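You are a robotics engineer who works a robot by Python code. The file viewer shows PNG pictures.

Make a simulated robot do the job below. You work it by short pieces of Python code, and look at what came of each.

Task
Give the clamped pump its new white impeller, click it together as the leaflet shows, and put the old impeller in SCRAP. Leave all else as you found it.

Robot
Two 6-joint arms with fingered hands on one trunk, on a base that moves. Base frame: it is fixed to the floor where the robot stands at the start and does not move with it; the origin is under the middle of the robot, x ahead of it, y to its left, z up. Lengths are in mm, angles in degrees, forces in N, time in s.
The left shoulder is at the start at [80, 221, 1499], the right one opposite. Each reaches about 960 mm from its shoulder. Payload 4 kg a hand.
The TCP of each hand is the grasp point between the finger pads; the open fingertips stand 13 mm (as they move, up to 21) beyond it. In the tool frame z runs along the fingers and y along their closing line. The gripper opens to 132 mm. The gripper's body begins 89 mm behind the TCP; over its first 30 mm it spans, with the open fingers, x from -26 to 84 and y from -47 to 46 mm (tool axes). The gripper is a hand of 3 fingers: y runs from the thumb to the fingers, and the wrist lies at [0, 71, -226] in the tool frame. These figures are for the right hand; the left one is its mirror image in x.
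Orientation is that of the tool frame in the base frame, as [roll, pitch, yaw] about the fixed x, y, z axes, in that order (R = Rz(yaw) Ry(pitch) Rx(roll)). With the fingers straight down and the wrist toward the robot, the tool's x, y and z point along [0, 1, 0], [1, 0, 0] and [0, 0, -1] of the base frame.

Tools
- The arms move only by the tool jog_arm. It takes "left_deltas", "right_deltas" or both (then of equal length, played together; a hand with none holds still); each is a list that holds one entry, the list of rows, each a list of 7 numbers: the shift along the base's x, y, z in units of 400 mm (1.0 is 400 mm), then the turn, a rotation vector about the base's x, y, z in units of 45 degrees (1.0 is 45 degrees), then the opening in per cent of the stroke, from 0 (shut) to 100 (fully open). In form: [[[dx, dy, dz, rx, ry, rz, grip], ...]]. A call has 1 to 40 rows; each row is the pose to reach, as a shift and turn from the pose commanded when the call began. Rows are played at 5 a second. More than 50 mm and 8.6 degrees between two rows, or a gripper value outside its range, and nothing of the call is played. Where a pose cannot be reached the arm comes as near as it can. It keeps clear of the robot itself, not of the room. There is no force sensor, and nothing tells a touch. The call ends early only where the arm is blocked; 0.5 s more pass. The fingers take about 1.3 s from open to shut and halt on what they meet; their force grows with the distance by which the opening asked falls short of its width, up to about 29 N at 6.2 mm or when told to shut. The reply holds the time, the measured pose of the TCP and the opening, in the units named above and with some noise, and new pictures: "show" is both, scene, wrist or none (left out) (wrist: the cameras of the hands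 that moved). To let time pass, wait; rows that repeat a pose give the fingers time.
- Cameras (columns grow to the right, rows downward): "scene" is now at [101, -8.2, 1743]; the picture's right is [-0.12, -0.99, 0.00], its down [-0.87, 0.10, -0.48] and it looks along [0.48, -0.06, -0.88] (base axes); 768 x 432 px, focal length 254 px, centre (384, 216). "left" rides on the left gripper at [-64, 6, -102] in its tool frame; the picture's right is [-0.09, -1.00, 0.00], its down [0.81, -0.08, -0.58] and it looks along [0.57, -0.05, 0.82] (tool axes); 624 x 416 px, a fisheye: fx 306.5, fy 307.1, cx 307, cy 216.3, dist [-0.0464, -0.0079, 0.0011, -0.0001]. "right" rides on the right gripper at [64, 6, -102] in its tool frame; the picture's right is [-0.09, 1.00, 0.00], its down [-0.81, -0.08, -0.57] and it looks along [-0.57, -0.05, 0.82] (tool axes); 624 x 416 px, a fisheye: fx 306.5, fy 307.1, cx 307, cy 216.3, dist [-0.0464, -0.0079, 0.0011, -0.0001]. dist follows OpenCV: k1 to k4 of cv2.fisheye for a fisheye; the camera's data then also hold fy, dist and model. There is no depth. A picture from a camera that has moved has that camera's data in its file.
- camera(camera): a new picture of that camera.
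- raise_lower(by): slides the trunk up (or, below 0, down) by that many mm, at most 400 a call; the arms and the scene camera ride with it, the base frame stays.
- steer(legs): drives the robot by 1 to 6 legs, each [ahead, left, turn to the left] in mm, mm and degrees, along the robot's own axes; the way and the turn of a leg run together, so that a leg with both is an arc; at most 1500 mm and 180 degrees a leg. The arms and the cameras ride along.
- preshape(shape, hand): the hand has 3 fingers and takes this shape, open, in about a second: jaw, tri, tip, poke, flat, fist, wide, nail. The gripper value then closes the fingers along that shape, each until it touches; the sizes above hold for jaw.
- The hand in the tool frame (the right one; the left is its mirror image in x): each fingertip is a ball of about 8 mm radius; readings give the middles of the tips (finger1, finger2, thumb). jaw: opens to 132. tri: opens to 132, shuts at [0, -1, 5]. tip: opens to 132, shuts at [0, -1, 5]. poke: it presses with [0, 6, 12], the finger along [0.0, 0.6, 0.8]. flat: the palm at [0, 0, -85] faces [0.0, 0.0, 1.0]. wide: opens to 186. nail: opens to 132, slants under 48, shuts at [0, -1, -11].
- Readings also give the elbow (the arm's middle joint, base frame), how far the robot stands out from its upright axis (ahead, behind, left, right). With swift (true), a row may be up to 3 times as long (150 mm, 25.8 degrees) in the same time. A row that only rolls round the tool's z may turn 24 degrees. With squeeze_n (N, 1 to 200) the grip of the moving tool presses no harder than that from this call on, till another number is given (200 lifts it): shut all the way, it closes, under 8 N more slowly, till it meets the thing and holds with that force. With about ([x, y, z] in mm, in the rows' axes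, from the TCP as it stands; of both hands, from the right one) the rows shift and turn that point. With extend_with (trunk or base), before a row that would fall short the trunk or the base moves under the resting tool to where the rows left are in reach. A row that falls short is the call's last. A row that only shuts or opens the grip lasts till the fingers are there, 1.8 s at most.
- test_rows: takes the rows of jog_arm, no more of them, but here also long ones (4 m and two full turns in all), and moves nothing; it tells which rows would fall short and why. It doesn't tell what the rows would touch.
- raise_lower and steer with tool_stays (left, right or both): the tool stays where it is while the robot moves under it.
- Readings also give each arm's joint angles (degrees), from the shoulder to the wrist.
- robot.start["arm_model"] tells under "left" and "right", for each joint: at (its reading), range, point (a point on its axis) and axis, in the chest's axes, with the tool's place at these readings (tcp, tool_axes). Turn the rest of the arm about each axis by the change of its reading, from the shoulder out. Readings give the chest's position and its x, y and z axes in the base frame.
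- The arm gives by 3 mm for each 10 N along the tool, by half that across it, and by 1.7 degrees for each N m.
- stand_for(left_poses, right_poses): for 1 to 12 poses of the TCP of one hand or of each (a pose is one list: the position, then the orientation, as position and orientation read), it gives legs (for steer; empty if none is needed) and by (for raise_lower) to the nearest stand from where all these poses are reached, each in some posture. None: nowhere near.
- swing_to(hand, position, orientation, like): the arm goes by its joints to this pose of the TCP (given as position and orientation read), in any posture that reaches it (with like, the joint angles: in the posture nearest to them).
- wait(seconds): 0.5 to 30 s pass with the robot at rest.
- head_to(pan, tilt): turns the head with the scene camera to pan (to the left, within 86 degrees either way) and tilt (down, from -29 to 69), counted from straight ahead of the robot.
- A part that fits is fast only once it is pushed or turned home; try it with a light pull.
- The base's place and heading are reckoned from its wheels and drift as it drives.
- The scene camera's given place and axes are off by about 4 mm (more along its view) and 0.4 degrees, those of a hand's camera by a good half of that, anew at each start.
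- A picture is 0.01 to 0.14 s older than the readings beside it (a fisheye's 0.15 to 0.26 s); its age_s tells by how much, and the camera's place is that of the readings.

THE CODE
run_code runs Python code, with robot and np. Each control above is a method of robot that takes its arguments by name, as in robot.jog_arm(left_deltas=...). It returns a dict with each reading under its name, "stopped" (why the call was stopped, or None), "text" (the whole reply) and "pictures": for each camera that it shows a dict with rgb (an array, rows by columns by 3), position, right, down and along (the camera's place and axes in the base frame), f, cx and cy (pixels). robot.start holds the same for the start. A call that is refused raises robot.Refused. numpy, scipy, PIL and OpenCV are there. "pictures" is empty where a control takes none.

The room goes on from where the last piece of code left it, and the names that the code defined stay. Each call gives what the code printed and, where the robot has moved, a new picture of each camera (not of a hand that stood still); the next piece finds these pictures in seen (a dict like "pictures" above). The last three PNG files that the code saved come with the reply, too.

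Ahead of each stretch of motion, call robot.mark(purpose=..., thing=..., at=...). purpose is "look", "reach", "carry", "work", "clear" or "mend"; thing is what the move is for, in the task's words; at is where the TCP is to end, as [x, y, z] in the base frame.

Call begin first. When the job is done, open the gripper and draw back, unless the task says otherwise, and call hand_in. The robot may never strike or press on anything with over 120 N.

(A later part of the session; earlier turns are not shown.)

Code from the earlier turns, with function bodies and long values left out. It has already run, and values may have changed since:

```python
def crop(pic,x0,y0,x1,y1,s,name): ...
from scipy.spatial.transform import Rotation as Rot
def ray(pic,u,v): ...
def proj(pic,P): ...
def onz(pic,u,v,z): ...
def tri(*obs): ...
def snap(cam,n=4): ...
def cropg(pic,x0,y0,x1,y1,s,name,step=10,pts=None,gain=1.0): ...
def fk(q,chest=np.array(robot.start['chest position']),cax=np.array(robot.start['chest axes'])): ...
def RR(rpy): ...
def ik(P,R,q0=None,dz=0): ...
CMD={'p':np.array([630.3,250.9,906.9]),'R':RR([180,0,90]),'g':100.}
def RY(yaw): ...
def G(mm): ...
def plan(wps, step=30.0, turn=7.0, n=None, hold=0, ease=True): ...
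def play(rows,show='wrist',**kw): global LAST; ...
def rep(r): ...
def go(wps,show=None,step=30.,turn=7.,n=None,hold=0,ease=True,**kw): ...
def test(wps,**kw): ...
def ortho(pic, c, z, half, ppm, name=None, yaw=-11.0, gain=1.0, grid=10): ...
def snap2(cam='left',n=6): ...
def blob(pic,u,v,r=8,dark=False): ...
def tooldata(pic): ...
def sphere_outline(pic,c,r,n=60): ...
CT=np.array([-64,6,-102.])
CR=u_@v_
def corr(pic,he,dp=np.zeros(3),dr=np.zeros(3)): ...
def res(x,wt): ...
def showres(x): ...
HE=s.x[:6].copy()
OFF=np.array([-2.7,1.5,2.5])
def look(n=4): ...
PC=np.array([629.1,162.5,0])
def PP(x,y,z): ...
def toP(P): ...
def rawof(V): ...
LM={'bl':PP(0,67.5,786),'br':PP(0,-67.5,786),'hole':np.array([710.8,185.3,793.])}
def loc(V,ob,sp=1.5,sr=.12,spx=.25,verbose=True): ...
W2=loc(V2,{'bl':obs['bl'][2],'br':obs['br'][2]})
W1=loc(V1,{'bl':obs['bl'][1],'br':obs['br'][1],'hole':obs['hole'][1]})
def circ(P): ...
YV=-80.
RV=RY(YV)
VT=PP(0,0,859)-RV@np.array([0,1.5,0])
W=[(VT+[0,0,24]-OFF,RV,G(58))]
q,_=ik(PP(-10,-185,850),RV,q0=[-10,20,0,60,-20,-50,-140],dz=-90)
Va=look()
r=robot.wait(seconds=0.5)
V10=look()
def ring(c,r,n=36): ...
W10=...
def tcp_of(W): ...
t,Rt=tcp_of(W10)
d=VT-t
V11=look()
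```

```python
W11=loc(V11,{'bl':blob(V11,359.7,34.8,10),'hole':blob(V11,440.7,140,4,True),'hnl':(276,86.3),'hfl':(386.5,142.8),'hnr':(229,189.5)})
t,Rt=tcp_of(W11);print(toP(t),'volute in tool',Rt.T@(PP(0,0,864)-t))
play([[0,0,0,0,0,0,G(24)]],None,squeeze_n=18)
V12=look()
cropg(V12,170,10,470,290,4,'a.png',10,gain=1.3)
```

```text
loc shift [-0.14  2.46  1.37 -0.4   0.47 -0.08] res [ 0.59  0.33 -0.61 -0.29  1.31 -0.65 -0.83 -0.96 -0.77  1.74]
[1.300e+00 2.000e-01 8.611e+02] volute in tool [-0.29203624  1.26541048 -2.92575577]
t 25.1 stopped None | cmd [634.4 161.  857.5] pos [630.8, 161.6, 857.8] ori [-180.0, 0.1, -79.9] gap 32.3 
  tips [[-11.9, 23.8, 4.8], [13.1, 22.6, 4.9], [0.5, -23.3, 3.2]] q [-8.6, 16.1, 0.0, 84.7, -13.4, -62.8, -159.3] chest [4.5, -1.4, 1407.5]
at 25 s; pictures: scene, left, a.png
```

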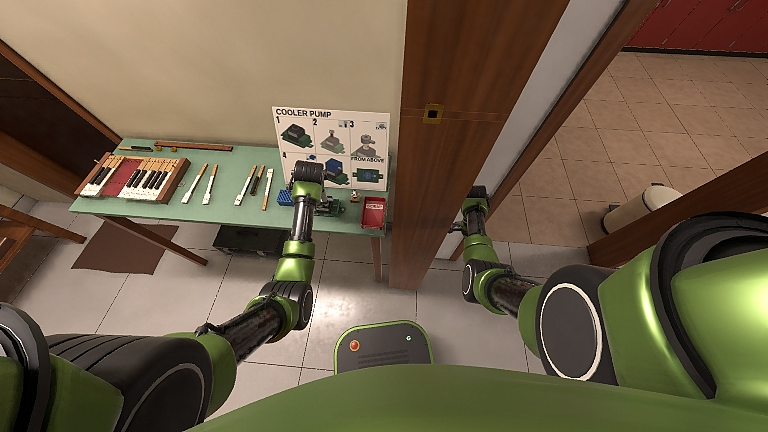

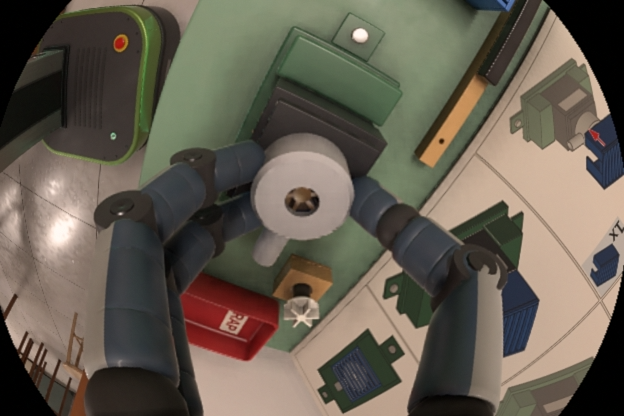

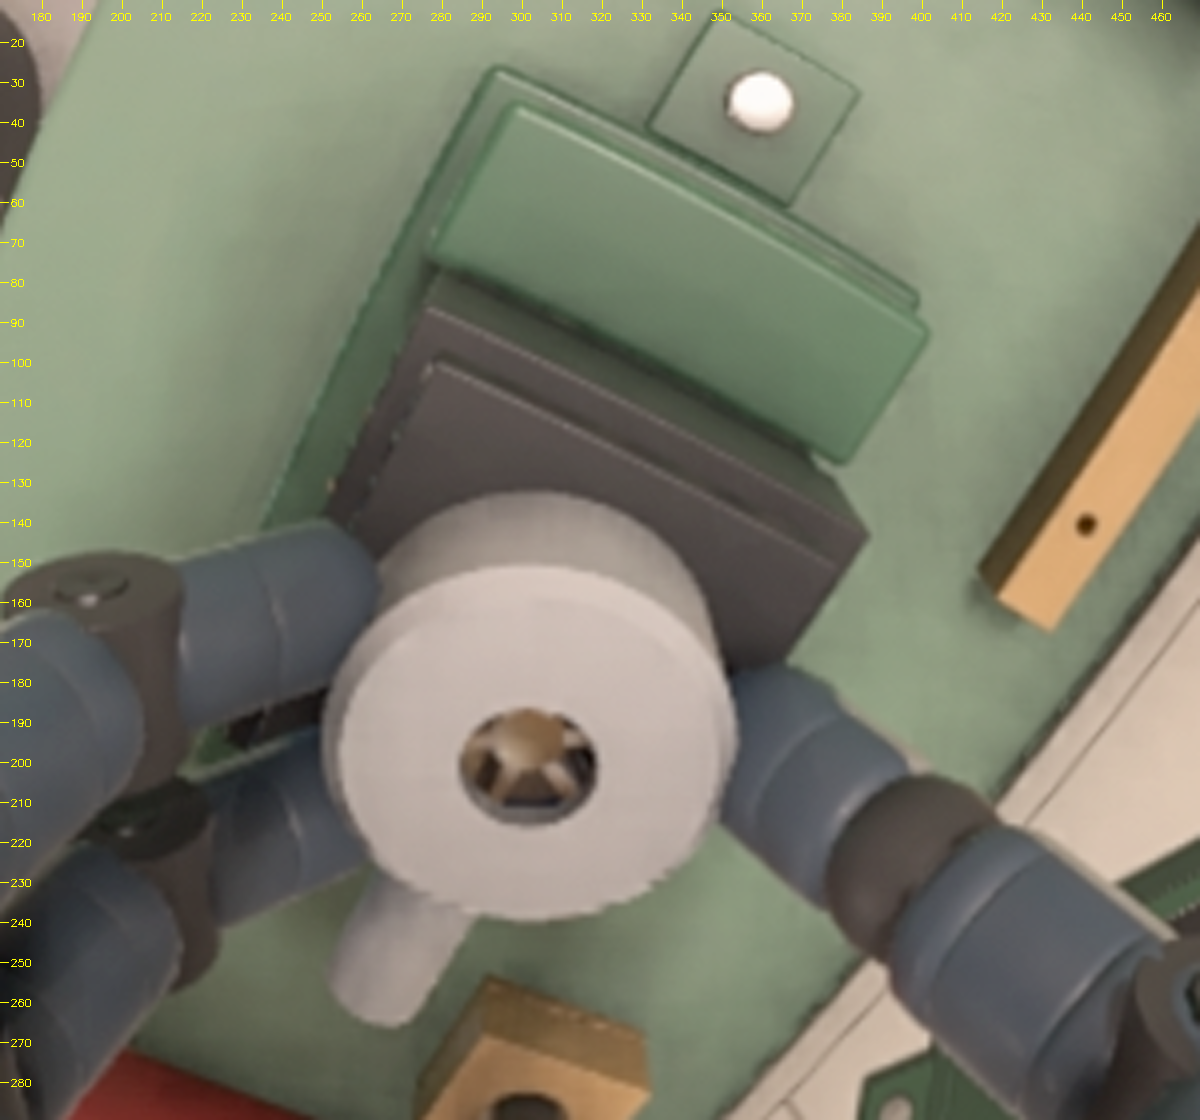

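```python
PVOL=CMD['p'].copy()
robot.mark(purpose='work',thing='grey volute of the pump',at=(VT+[0,0,38]).round(1).tolist())
go([(PVOL+[0,0,10],None,None),(PVOL+[0,0,38],None,None)],step=7)
V13=look()
cropg(V13,170,10,470,290,4,'a.png',10,gain=1.3)
```

```text
t 26.8 stopped None | cmd [634.4 161.  895.5] pos [630.1, 160.3, 897.6] ori [-179.9, 0.1, -79.8] gap 32.0 
  tips [[-11.9, 23.8, 4.8], [13.1, 22.6, 4.9], [0.5, -23.3, 3.2]] q [-8.6, 16.9, 0.0, 90.0, -12.9, -68.7, -160.8] chest [4.2, -1.5, 1407.5]
at 27 s; pictures: scene, left, a.png
```

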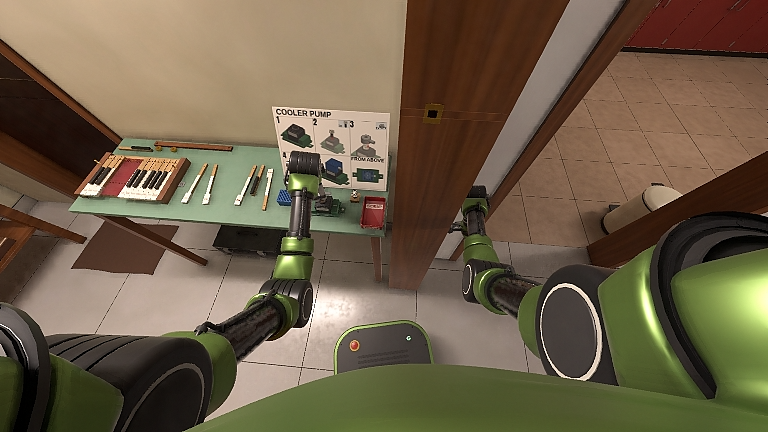

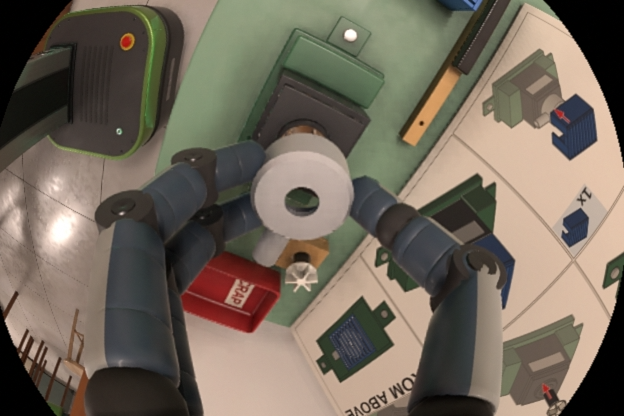

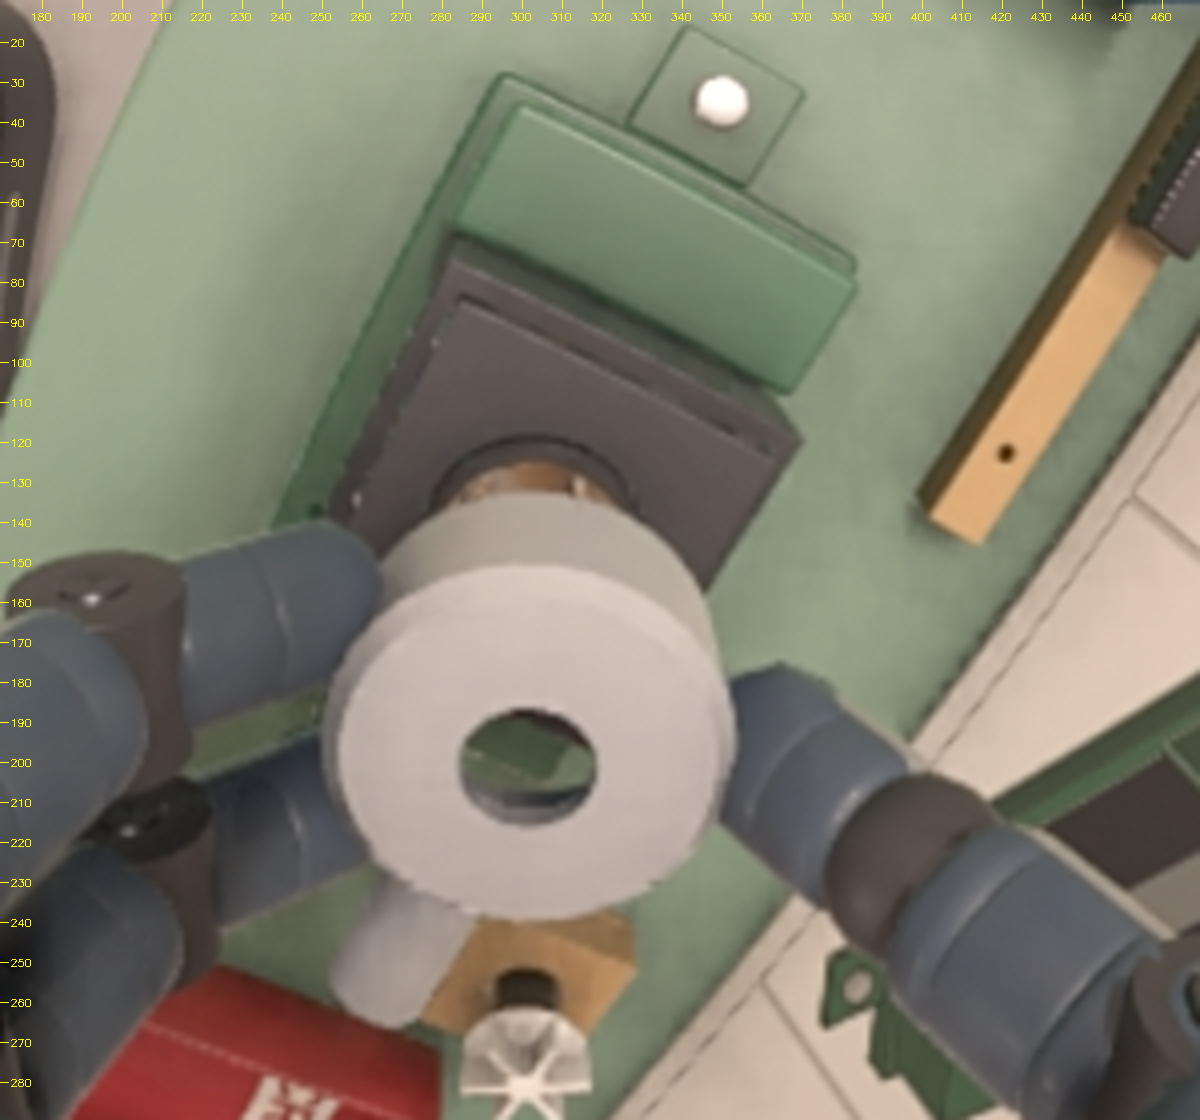

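```python
VP=PP(-58,80,794.5);O2=np.array([-3.5,1,1.])
W=[(PP(-30,50,885)-O2,RY(-74),None),(PP(-56,78,830)-O2,RY(-70),None),(VP-O2+[0,0,8],None,None),(VP-O2,None,None)]
test(W,step=22)
robot.mark(purpose='carry',thing='grey volute, to the table beside the pump',at=VP.round(1).tolist())
go(W[:3],step=25)
go(W[3:],step=4)
V14=look()
cropg(V14,170,60,470,340,4,'a.png',10,gain=1.3)
```

```text
10 every row is in reach
left fingertips at the last pose, as now bent (base frame): [[562.0, 255.0, 790.0], [572.0, 233.0, 790.0], [611.0, 260.0, 792.0]]
t 28.9 stopped None | cmd [592.6 251.8 801.5] pos [588.5, 253.3, 802.9] ori [-180.0, 0.2, -70.3] gap 31.9 
  tips [[-11.9, 23.8, 4.8], [13.1, 22.6, 4.9], [0.5, -23.3, 3.2]] q [0.9, 9.0, 0.0, 84.9, -14.7, -56.3, -157.2] chest [4.1, -1.1, 1407.5]
t 29.9 stopped None | cmd [592.6 251.8 793.5] pos [588.3, 253.1, 796.4] ori [-180.0, 0.2, -70.3] gap 31.9 
  tips [[-11.9, 23.8, 4.8], [13.1, 22.6, 4.9], [0.5, -23.3, 3.2]] q [0.9, 9.0, 0.0, 83.7, -14.9, -55.1, -156.8] chest [3.0, -0.1, 1408.6]
at 30 s; pictures: scene, left, a.png
```

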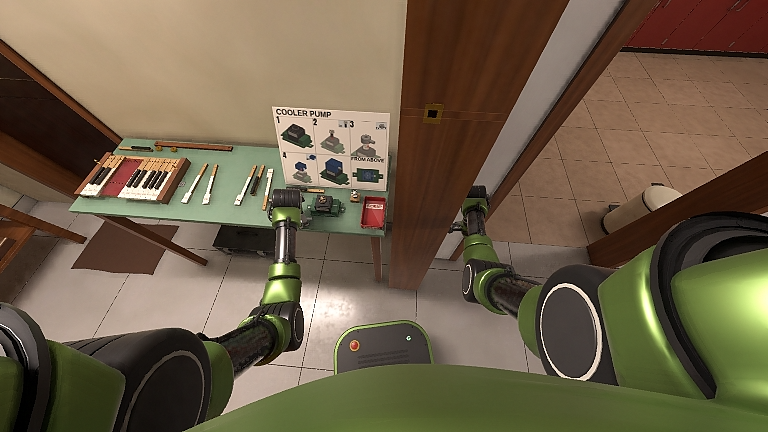

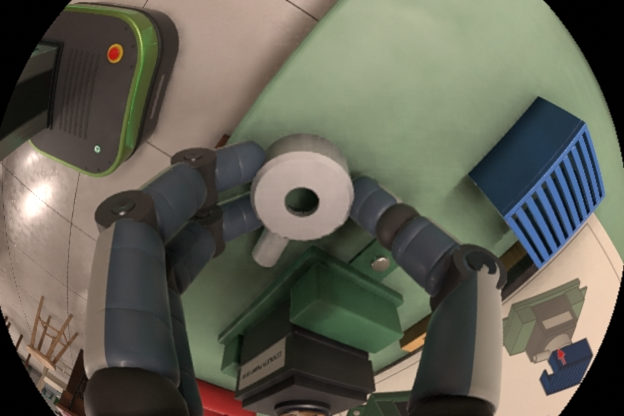

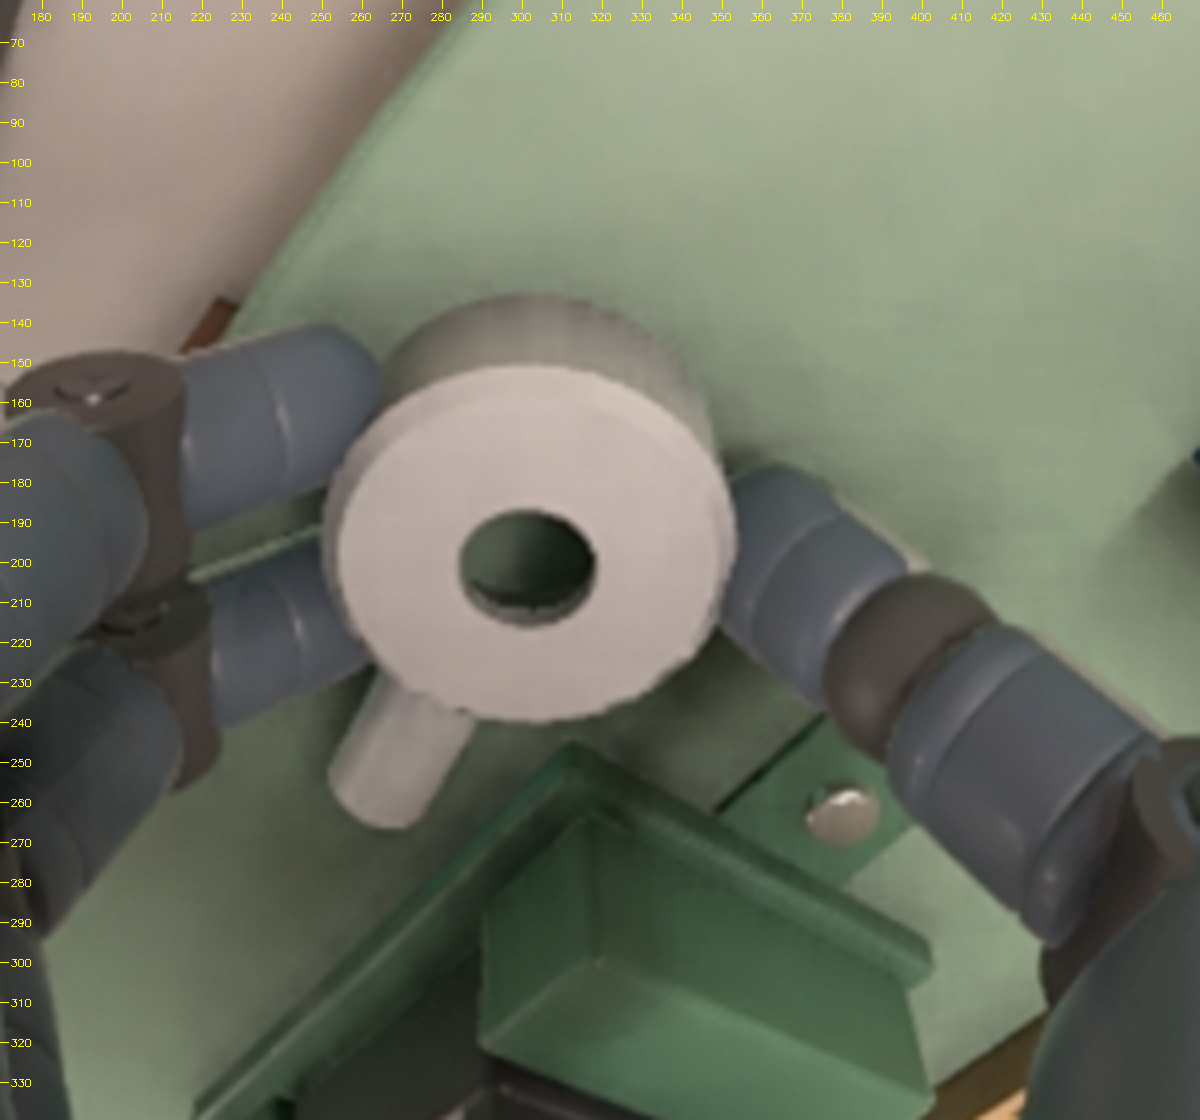

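```python
VOLCMD=CMD['p'].copy();VOLR=CMD['R'].copy()
robot.mark(purpose='clear',thing='grey volute',at=(VP+[0,0,30]).round(1).tolist())
play([[0,0,0,0,0,0,G(52)]],None)
V15=look()
robot.mark(purpose='reach',thing='old impeller',at=PP(0,0,884).round(1).tolist())
go([(CMD['p']+[0,0,30],None,None),(PP(-40,62,875)-O2,RY(-74),G(48)),(PP(0,0,884)-O2,RV,G(44))],step=25)
robot.wait(seconds=0.5);V16=look()
cropg(V15,170,60,470,340,2.5,'b.png',10,gain=1.3)
cropg(V16,235,100,375,320,6,'a.png',10,gain=1.3)
```

```text
t 31.2 stopped None | cmd [592.6 251.8 793.5] pos [587.7, 252.4, 795.9] ori [-179.9, 0.2, -70.3] gap 51.7 
  tips [[-12.4, 34.3, 4.4], [11.9, 33.7, 5.7], [0.5, -34.6, 4.5]] q [0.9, 9.0, 0.0, 83.7, -15.0, -55.0, -156.7] chest [3.3, 0.1, 1408.6]
t 33.6 stopped None | cmd [632.6 161.5 883. ] pos [629.9, 161.7, 885.0] ori [179.7, 0.2, -79.9] gap 45.0 
  tips [[-11.6, 29.7, 4.8], [11.8, 30.0, 4.7], [0.3, -30.4, 4.2]] q [-8.5, 16.5, 0.0, 88.6, -12.9, -67.2, -160.5] chest [3.5, -1.5, 1409.0]
at 34 s; pictures: scene, left, b.png, a.png
```

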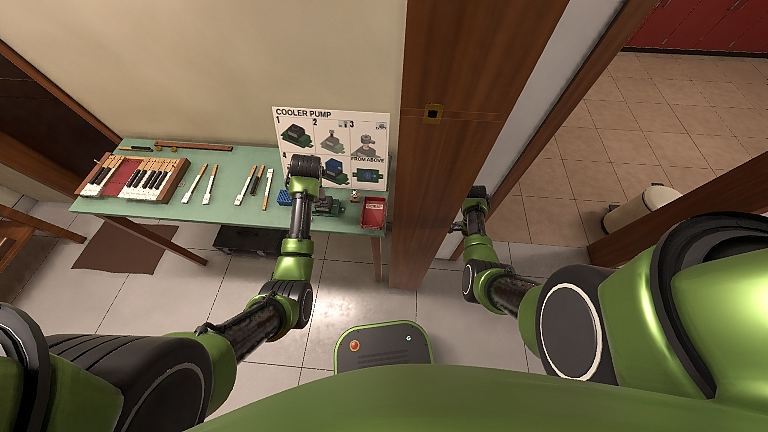

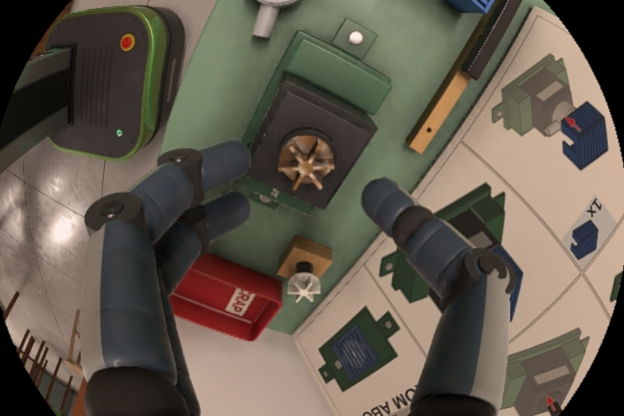

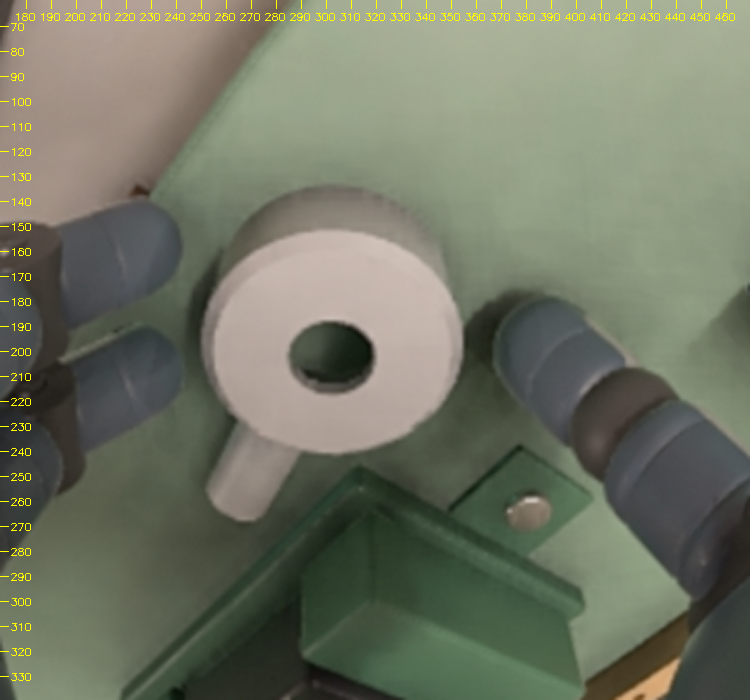

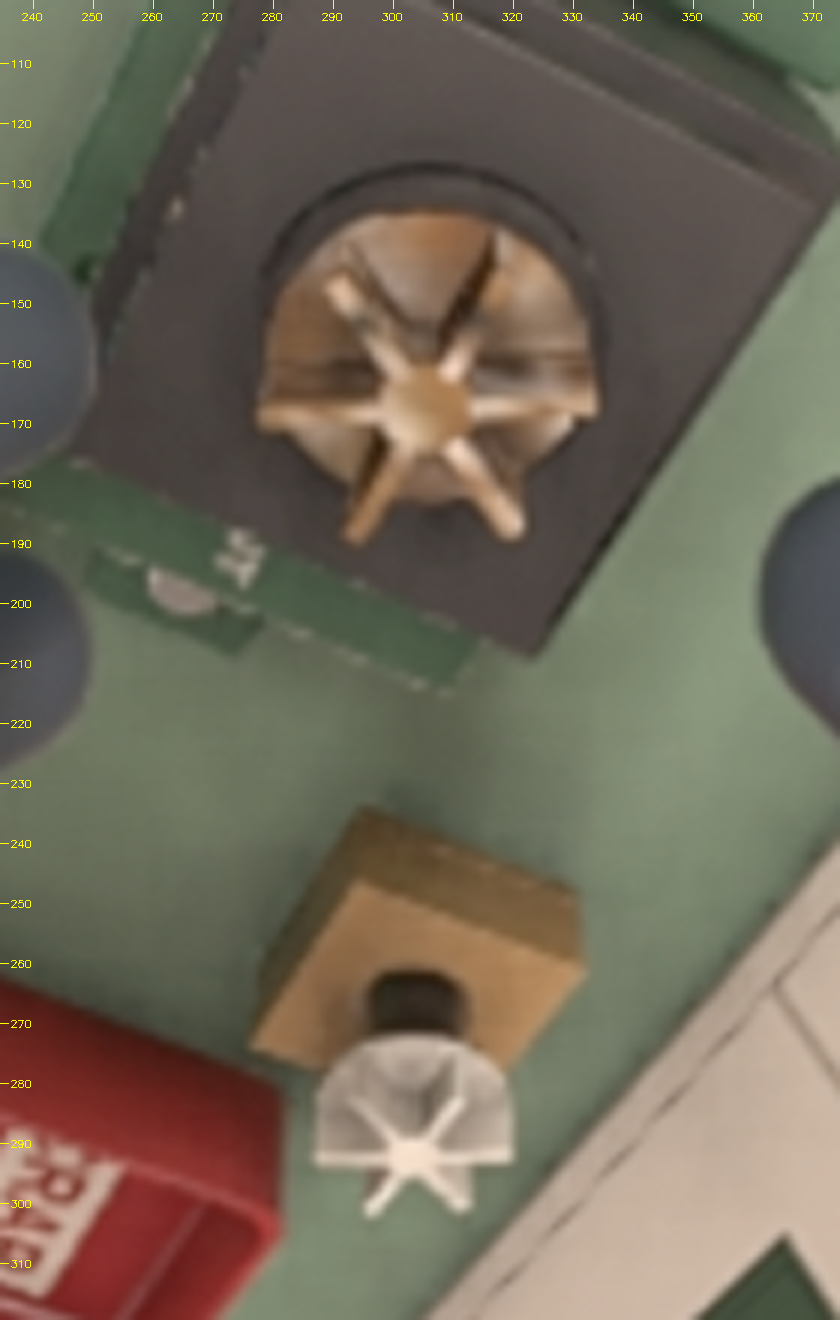

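```python
cropg(V16,225,20,440,225,5,'b.png',10,gain=1.8,pts=proj(V16,list(LM.values())))
W16=loc(V16,{'bl':blob(V16,355,37.5,10),'hole':blob(V16,429,129.5,3,True),'hfl':(377.3,128),'hfr':(323.3,209.5)})
print(toP(tcp_of(W16)[0]))
def onaxis(W,u,v,c=PC):
    o,d=ray(W,u,v);t=-((o[:2]-c[:2])@d[:2])/(d[:2]@d[:2]);return toP(o+t*d)
print('hub',onaxis(W16,305.5,167.3))
tips_old=[(277.5,169.3),(334.2,167.3),(292.5,190),(321.5,189),(290,145.5)]
for z in (858,860,862): print(z,circ([toP(onz(W16,*p,z)) for p in tips_old]),[np.degrees(np.arctan2(*toP(onz(W16,*p,z))[1::-1])).round(0) for p in tips_old])
disc=[(306,134.2),(278.6,158),(333.2,157),(306,183.3),(286,141.5),(326,141),(287,175.5)]
for z in (848,850,852): print('disc',z,circ([toP(onz(W16,*p,z)) for p in disc]))
boss=[(306,127.8),(279,146),(334,146),(288,134),(324,133.5)]
for z in (843,845,847): print('boss',z,circ([toP(onz(W16,*p,z)) for p in boss]))
# new impeller
print('hub new',toP(tri((W1,195.2,145.7),(W16,303.2,292.3))[0]))
tn1=[(183,145.8),(207,145.7),(189.3,156.3),(201.3,156.5),(189,135),(201.3,135.5)]
tn16=[(287,292.7),(320,292.2),(295.8,302.2),(313,301.2),(293,283),(311.3,282.5)]
HN=tri((W1,195.2,145.7),(W16,303.2,292.3));print(HN);zN=HN[0][2]
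for Wv,tn in ((W1,tn1),(W16,tn16)):
    Q=[toP(onz(Wv,*p,zN)) for p in tn];c,r_=circ(Q);print(c,r_,[np.degrees(np.arctan2(q[1]-c[1],q[0]-c[0])).round(0) for q in Q])
print('block',[toP(tri((W1,*a),(W16,*b))[0]) for a,b in (((218.5,120.7),(294.5,246.3)),((218.3,152),(332.3,261.5)),((187.3,120.7),(276.3,273.8)),((221.5,117.3),(295,233.7)))])
cN=HN[0]
print('disc near edge',[toP(onz(W16,303.3,272,z))-toP(cN) for z in (zN-8,zN-10,zN-12)])
print('rotor base near edge',[toP(onz(W16,304,261,z))-toP(cN) for z in (795,798)], [toP(onz(W16,u,267,798)) for u in (295.5,312.5)])
```

```text
loc shift [ 0.51  1.2  -2.06  0.03  0.04  0.11] res [-0.06 -0.21 -0.09  0.18 -0.24  0.01  0.4  -0.02]
[-0.000e+00  6.000e-01  8.839e+02]
hub [1.00e-01 0.00e+00 8.58e+02]
858 (array([ 0.42, -0.34]), np.float64(13.26)) [np.float64(-148.0), np.float64(28.0), np.float64(-90.0), np.float64(-29.0), np.float64(150.0)]
860 (array([-0.02,  0.53]), np.float64(13.06)) [np.float64(-152.0), np.float64(32.0), np.float64(-91.0), np.float64(-26.0), np.float64(147.0)]
862 (array([-0.45,  1.41]), np.float64(12.88)) [np.float64(-157.0), np.float64(36.0), np.float64(-93.0), np.float64(-23.0), np.float64(145.0)]
disc 848 (array([ 0.5 , -0.27]), np.float64(13.42))
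disc 850 (array([0.11, 0.56]), np.float64(13.23))
disc 852 (array([-0.29,  1.37]), np.float64(13.02))
boss 843 (array([ 0.61, -0.1 ]), np.float64(14.62))
boss 845 (array([0.22, 0.64]), np.float64(14.43))
boss 847 (array([-0.17,  1.42]), np.float64(14.23))
hub new [  54.5 -110.   826.5]
(array([659.4,  43.6, 826.5]), [0.1, 0.1])
[  54.68 -110.31] 13.69 [np.float64(-89.0), np.float64(93.0), np.float64(-30.0), np.float64(29.0), np.float64(-153.0), np.float64(147.0)]
[  54.8  -110.23] 13.44 [np.float64(-151.0), np.float64(30.0), np.float64(-90.0), np.float64(-27.0), np.float64(152.0), np.float64(90.0)]
block [array([ 36.4, -91.7, 798.5]), array([ 72.7, -92.3, 798.7]), array([  36.9, -128.6,  797.8]), array([ 37.2, -92.9, 780.8])]
disc near edge [array([-6.8, 13.4, -8. ]), array([ -5.9,  11.6, -10. ]), array([ -5. ,   9.8, -12. ])]
rotor base near edge [array([ -1.7,   4.3, -31.5]), array([ -3. ,   6.8, -28.5])] [array([  48.3, -112.9,  798. ]), array([  61.2, -106.1,  798. ])]
at 34 s; pictures: b.png
```

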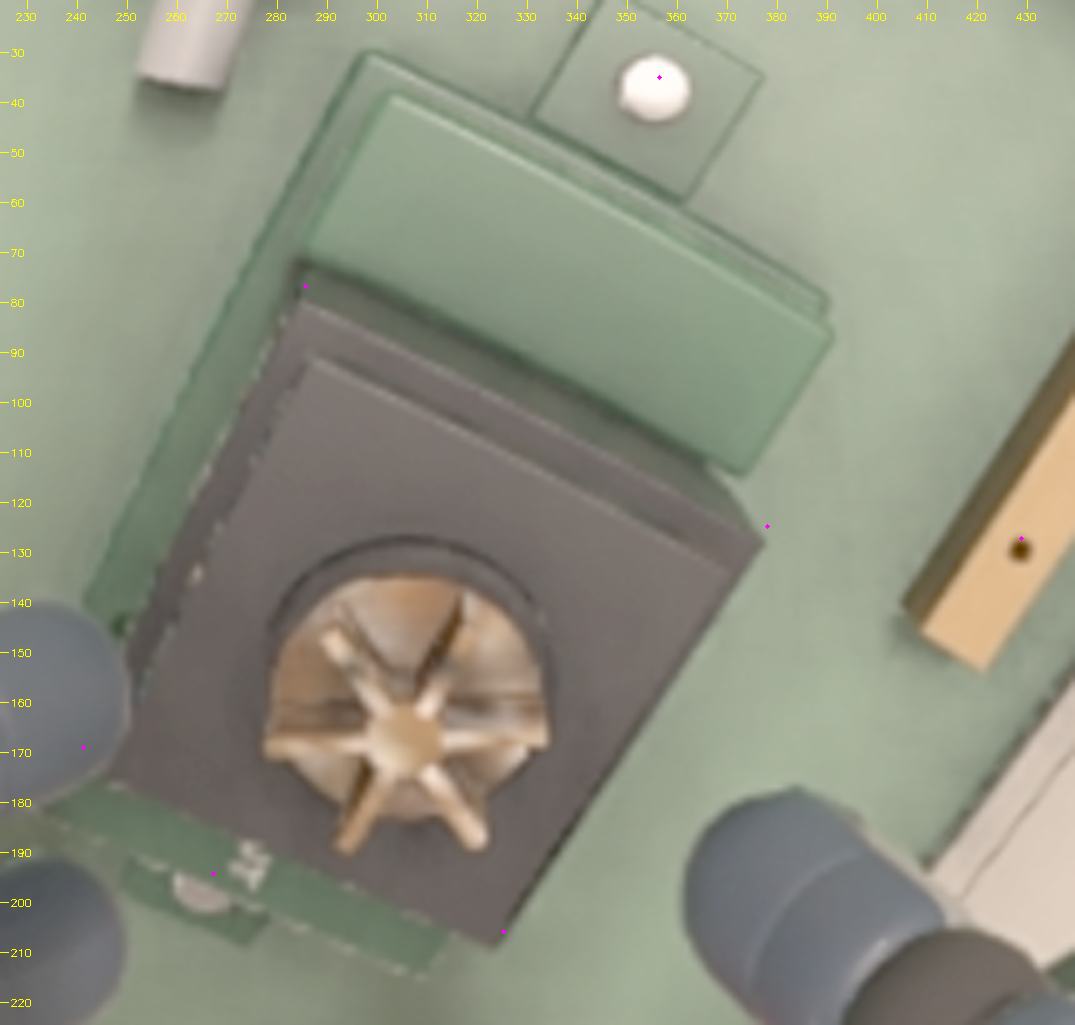

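```python
RI=RY(-72.)
IT=PP(0,0,859.0)-RI@np.array([0,2.5,0])
t,_=tcp_of(W16);d=IT-t;print(d)
robot.mark(purpose='reach',thing='old impeller',at=IT.round(1).tolist())
go([(CMD['p']+d*[1,1,.45],RI,G(40)),(CMD['p']+d,None,G(37))],step=9)
robot.wait(seconds=0.5);V17=look()
cropg(V17,215,110,400,260,6.5,'a.png',10,gain=1.3)
```

```text
[  2.29763472   0.17610529 -24.90389826]
t 35.2 stopped None | cmd [634.9 161.7 858.1] pos [632.4, 162.5, 858.8] ori [179.8, 0.0, -72.1] gap 35.7 
  tips [[-12.5, 26.2, 4.8], [11.7, 26.1, 4.9], [-0.4, -26.4, 3.8]] q [-9.5, 17.0, 0.0, 83.6, -19.0, -65.2, -150.0] chest [3.5, -1.4, 1409.0]
at 36 s; pictures: scene, left, a.png
```

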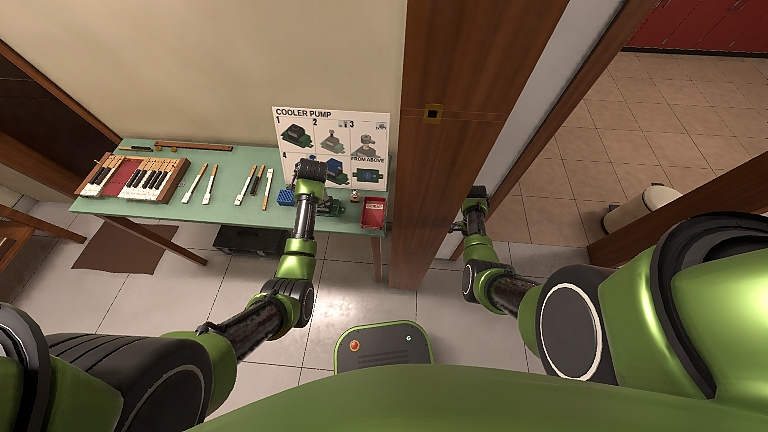

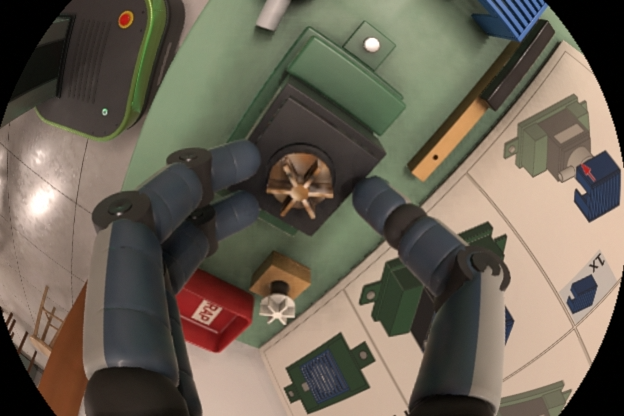

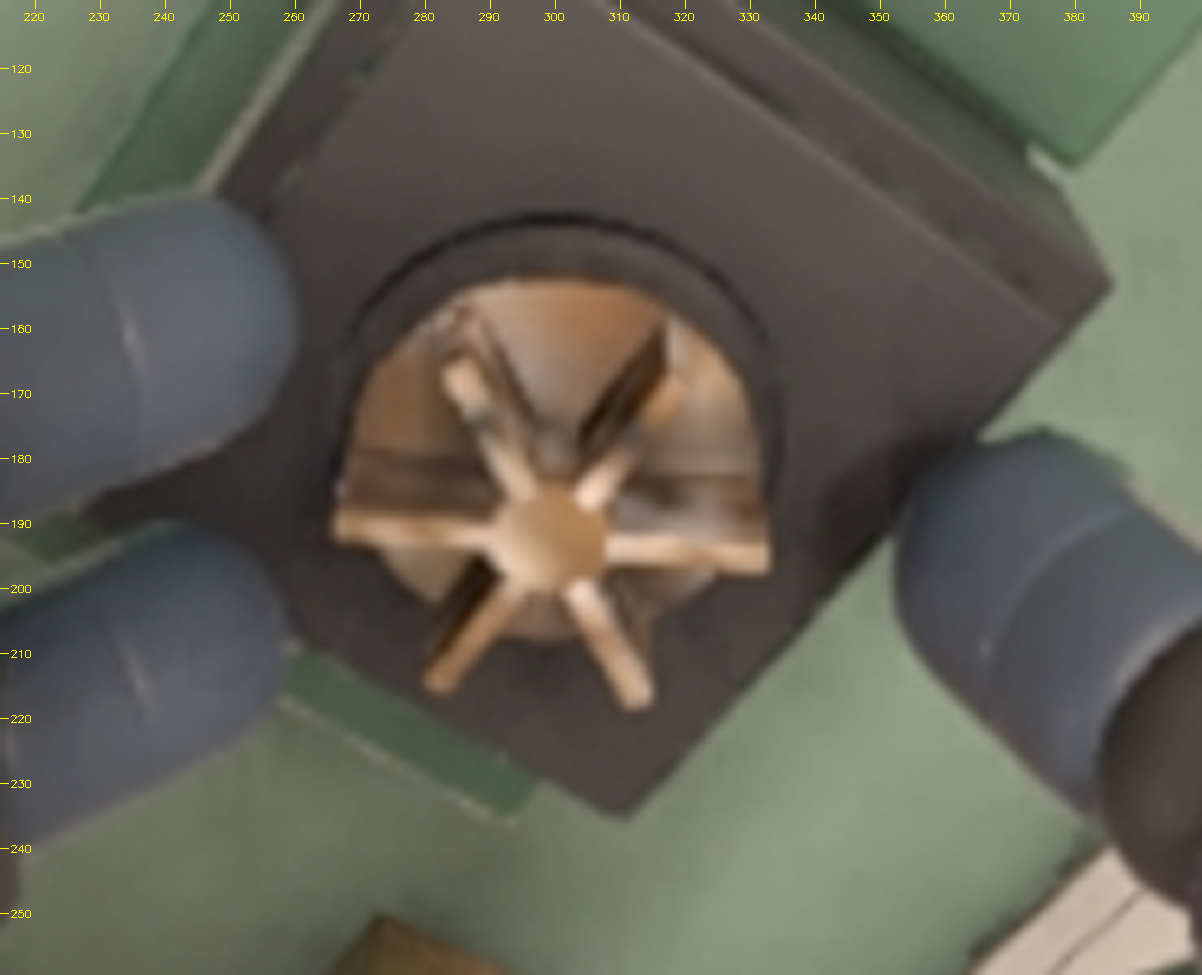

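```python
W17=loc(V17,{'bl':blob(V17,371.5,44,10),'hole':blob(V17,436,157,4,True),'hfl':(385.8,153.3),'hfr':(311,235.8)})
t,Rt=tcp_of(W17);print(toP(t),'impeller top in tool',Rt.T@(PP(0,0,858.5)-t),onaxis(W17,299.5,192.3))
play([[0,0,0,0,0,0,G(8)]],None,squeeze_n=14)
V18=look()
cropg(V18,215,110,400,260,6.5,'a.png',10,gain=1.3)
```

```text
loc shift [-0.59  0.77 -0.86  0.02  0.03 -0.03] res [ 0.04 -0.24 -0.18  0.26 -0.09 -0.01  0.19 -0.03]
[2.600e+00 6.000e-01 8.587e+02] impeller top in tool [-0.73865764  2.54062149  0.23366056] [2.000e-01 1.000e-01 8.582e+02]
t 37.1 stopped None | cmd [634.9 161.7 858.1] pos [632.5, 162.5, 858.9] ori [179.8, 0.0, -72.1] gap 18.8 
  tips [[-12.3, 17.1, 5.0], [11.7, 16.8, 5.0], [0.8, -16.8, 2.5]] q [-9.5, 17.0, 0.0, 83.6, -19.0, -65.2, -150.0] chest [3.5, -1.4, 1409.0]
at 37 s; pictures: scene, left, a.png
```

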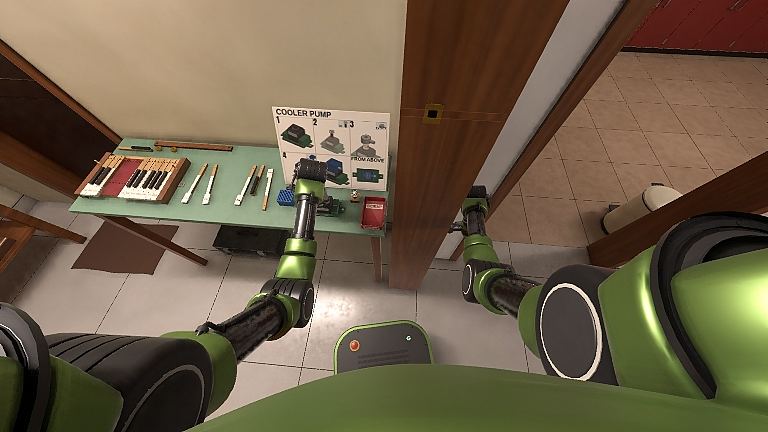

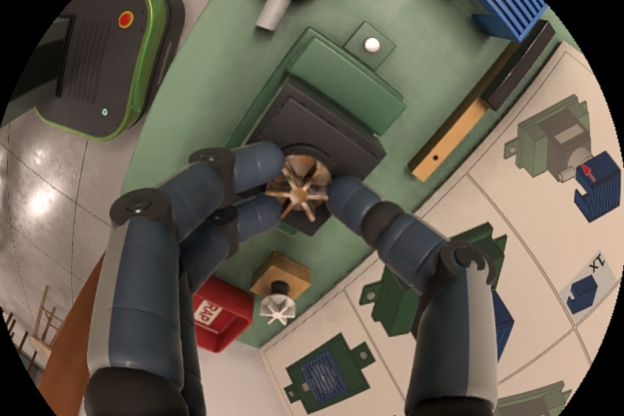

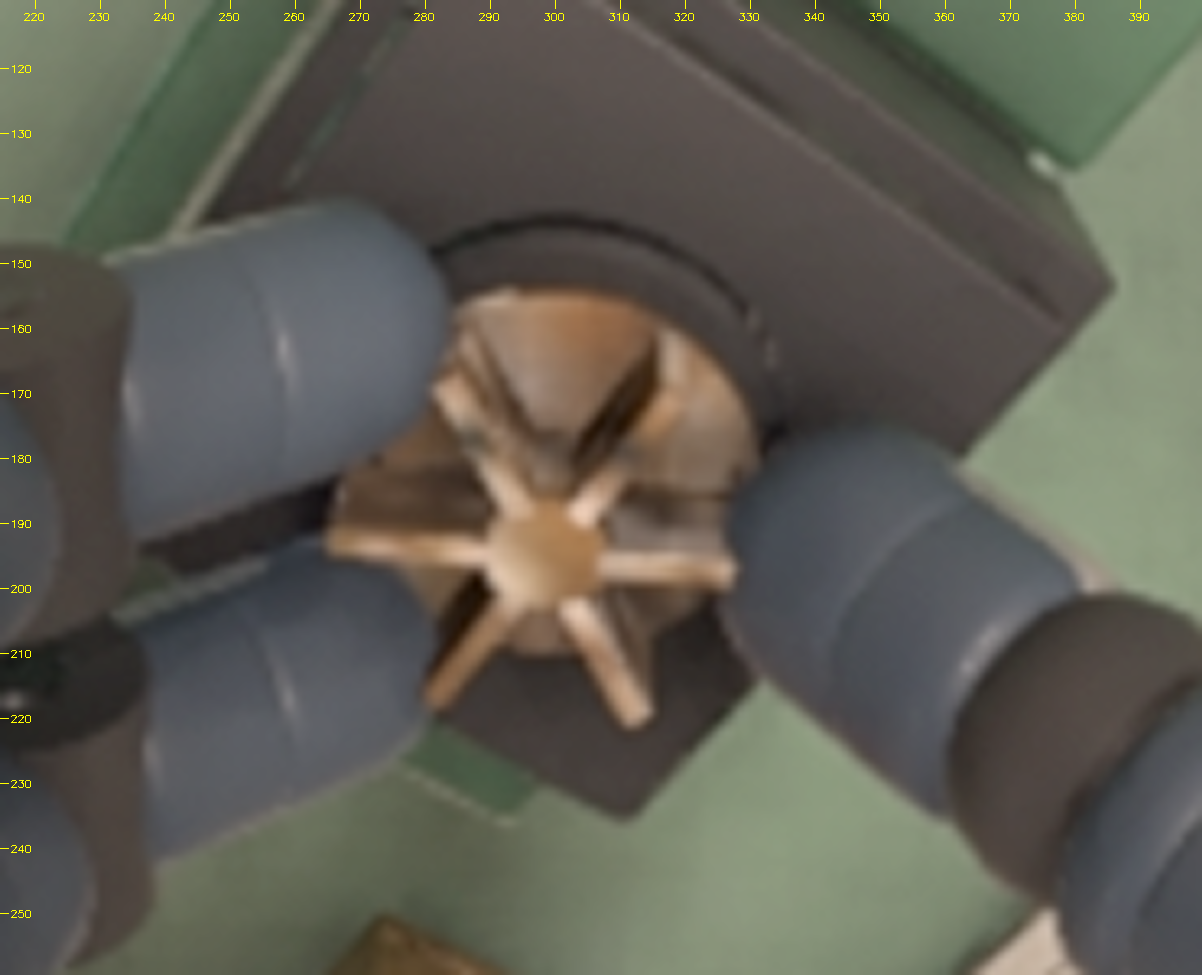

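```python
PIMP=CMD['p'].copy()
robot.mark(purpose='work',thing='old impeller',at=(IT+[0,0,48]).round(1).tolist())
go([(PIMP+[0,0,10],None,None),(PIMP+[0,0,48],None,None)],step=7)
V19=look()
cropg(V19,215,90,400,260,6.5,'a.png',10,gain=1.8)
S19=snap('scene');cropg(S19,290,170,400,240,9,'b.png')
```

```text
t 39.3 stopped None | cmd [634.9 161.7 906.1] pos [632.4, 162.3, 907.9] ori [179.9, -0.1, -72.1] gap 19.2 
  tips [[-12.3, 17.1, 5.0], [11.9, 16.1, 4.7], [0.8, -16.8, 2.5]] q [-9.5, 18.0, 0.0, 90.5, -18.1, -72.6, -152.7] chest [3.5, -1.4, 1409.0]
at 39 s; pictures: scene, left, a.png, b.png
```

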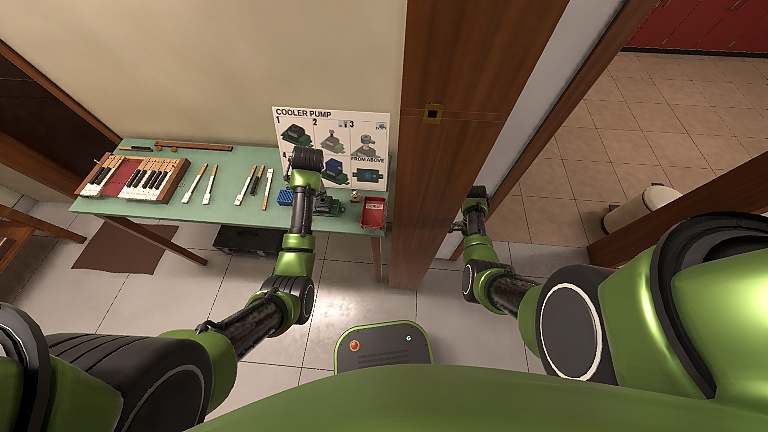

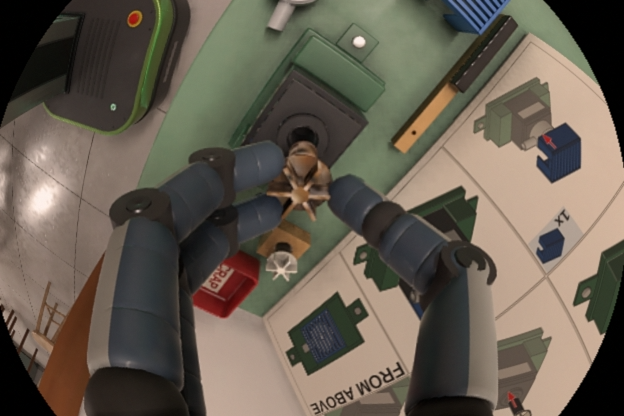

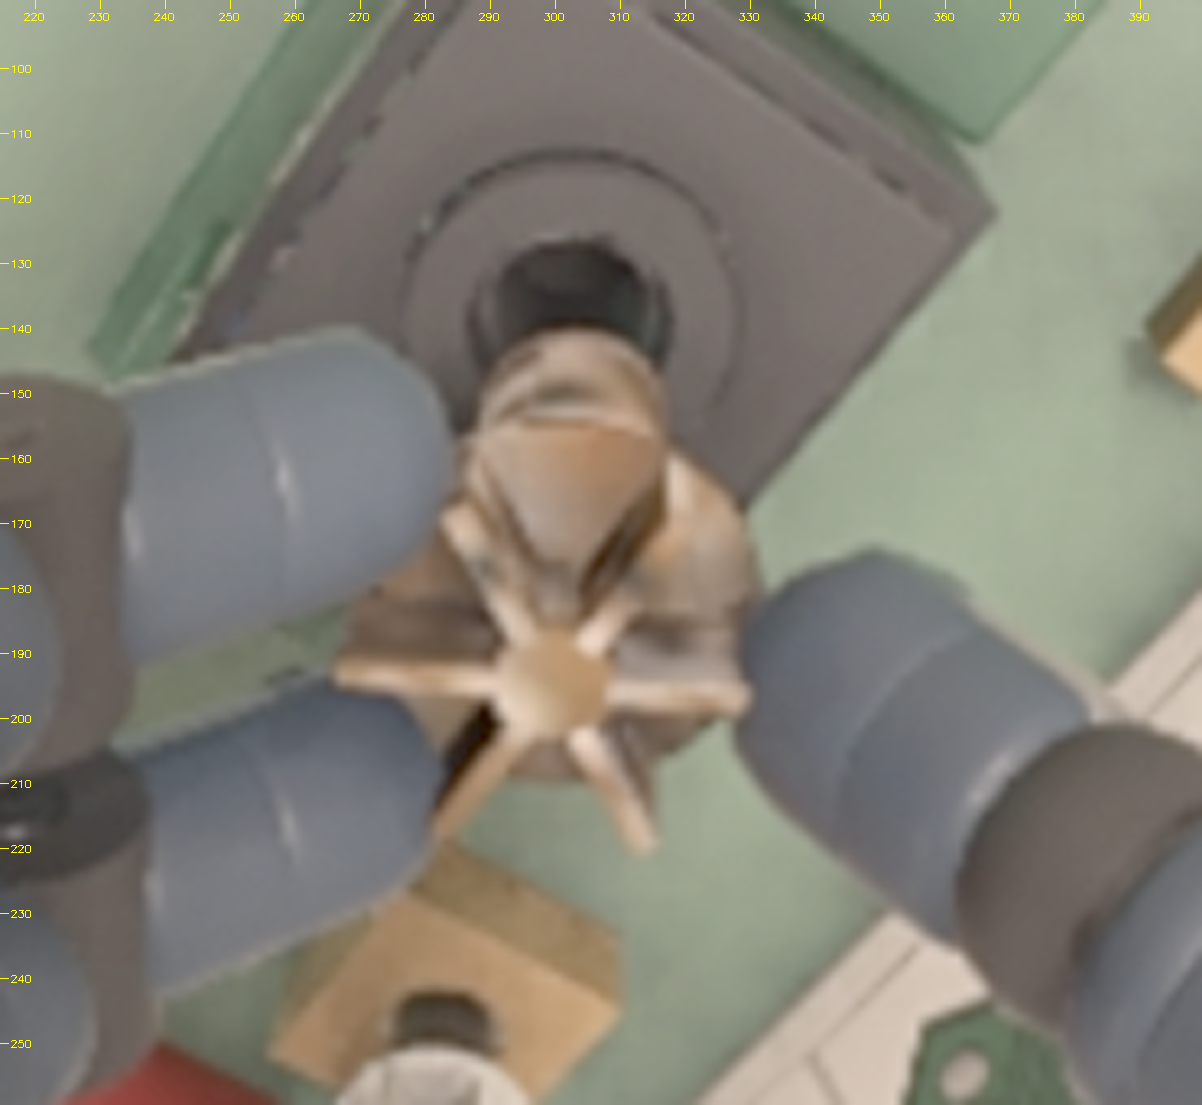

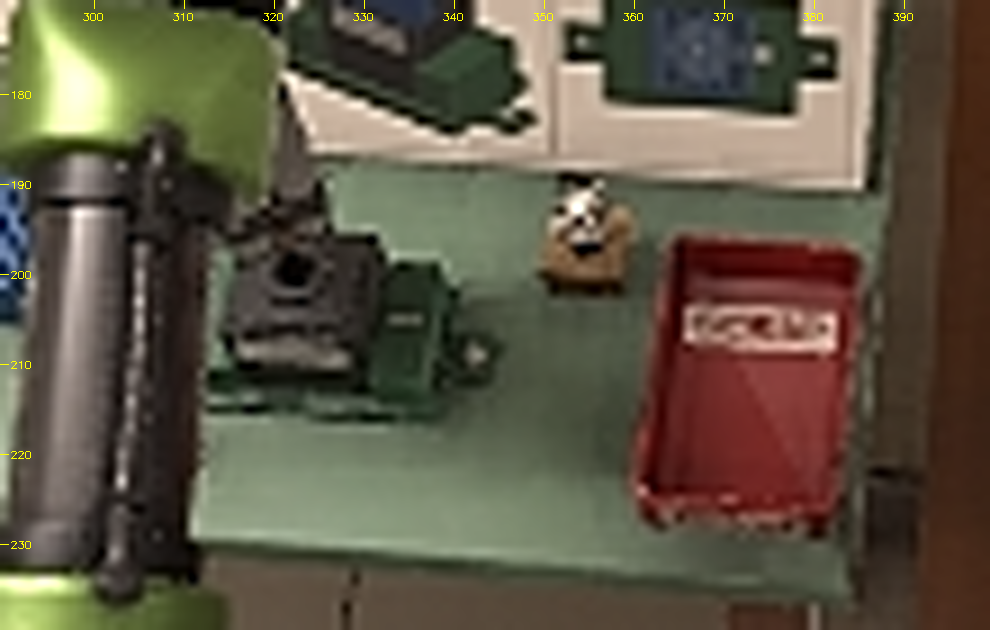

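```python
W19=loc(V19,{'bl':blob(V19,358.5,42,10),'hole':blob(V19,414,130.5,3,True),'hfl':(368.2,122.3)})
t,Rt=tcp_of(W19);print(toP(t))
print('well outer',circ([toP(onz(W19,*p,845)) for p in ((286.5,139),(318.3,139.5),(302.5,124.8),(291,129),(314,129))]))
print('well inner',circ([toP(onz(W19,*p,844)) for p in ((290,138),(315,139),(302.5,126.5),(294,130),(311,130))]))
hub=onz(W19,299.8,194.3,t[2]);print('hub in tool',Rt.T@(hub-t))
for L in (30,34,38,42):
    Q=[Rt.T@(onz(W19,*p,t[2]-L)-t) for p in ((288.3,152),(316.8,152),(302.5,140.3),(292.5,144),(312.5,144))];print(L,circ(Q))
cropg(W1,95,15,190,150,6,'a.png',10,gain=1.5);cropg(W16,160,240,300,350,6,'b.png',10,gain=1.5);cropg(W2,45,20,150,185,5,'c.png',10,gain=1.5)
```

```text
loc shift [-1.13  1.01 -1.67 -0.01  0.02 -0.05] res [ 0.05  0.03 -0.11  0.11  0.02 -0.14]
[1.700e+00 5.000e-01 9.062e+02]
well outer (array([ 0.22, -0.78]), np.float64(9.02))
well inner (array([ 0.02, -0.4 ]), np.float64(7.06))
hub in tool [-2.06228979e-01  2.16224675e+00  2.01749040e-03]
30 (array([-4.4,  1.8]), np.float64(6.67))
34 (array([-2.67,  1.69]), np.float64(6.88))
38 (array([-0.94,  1.58]), np.float64(7.08))
42 (array([0.79, 1.48]), np.float64(7.28))
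at 39 s; pictures: a.png, b.png, c.png
```

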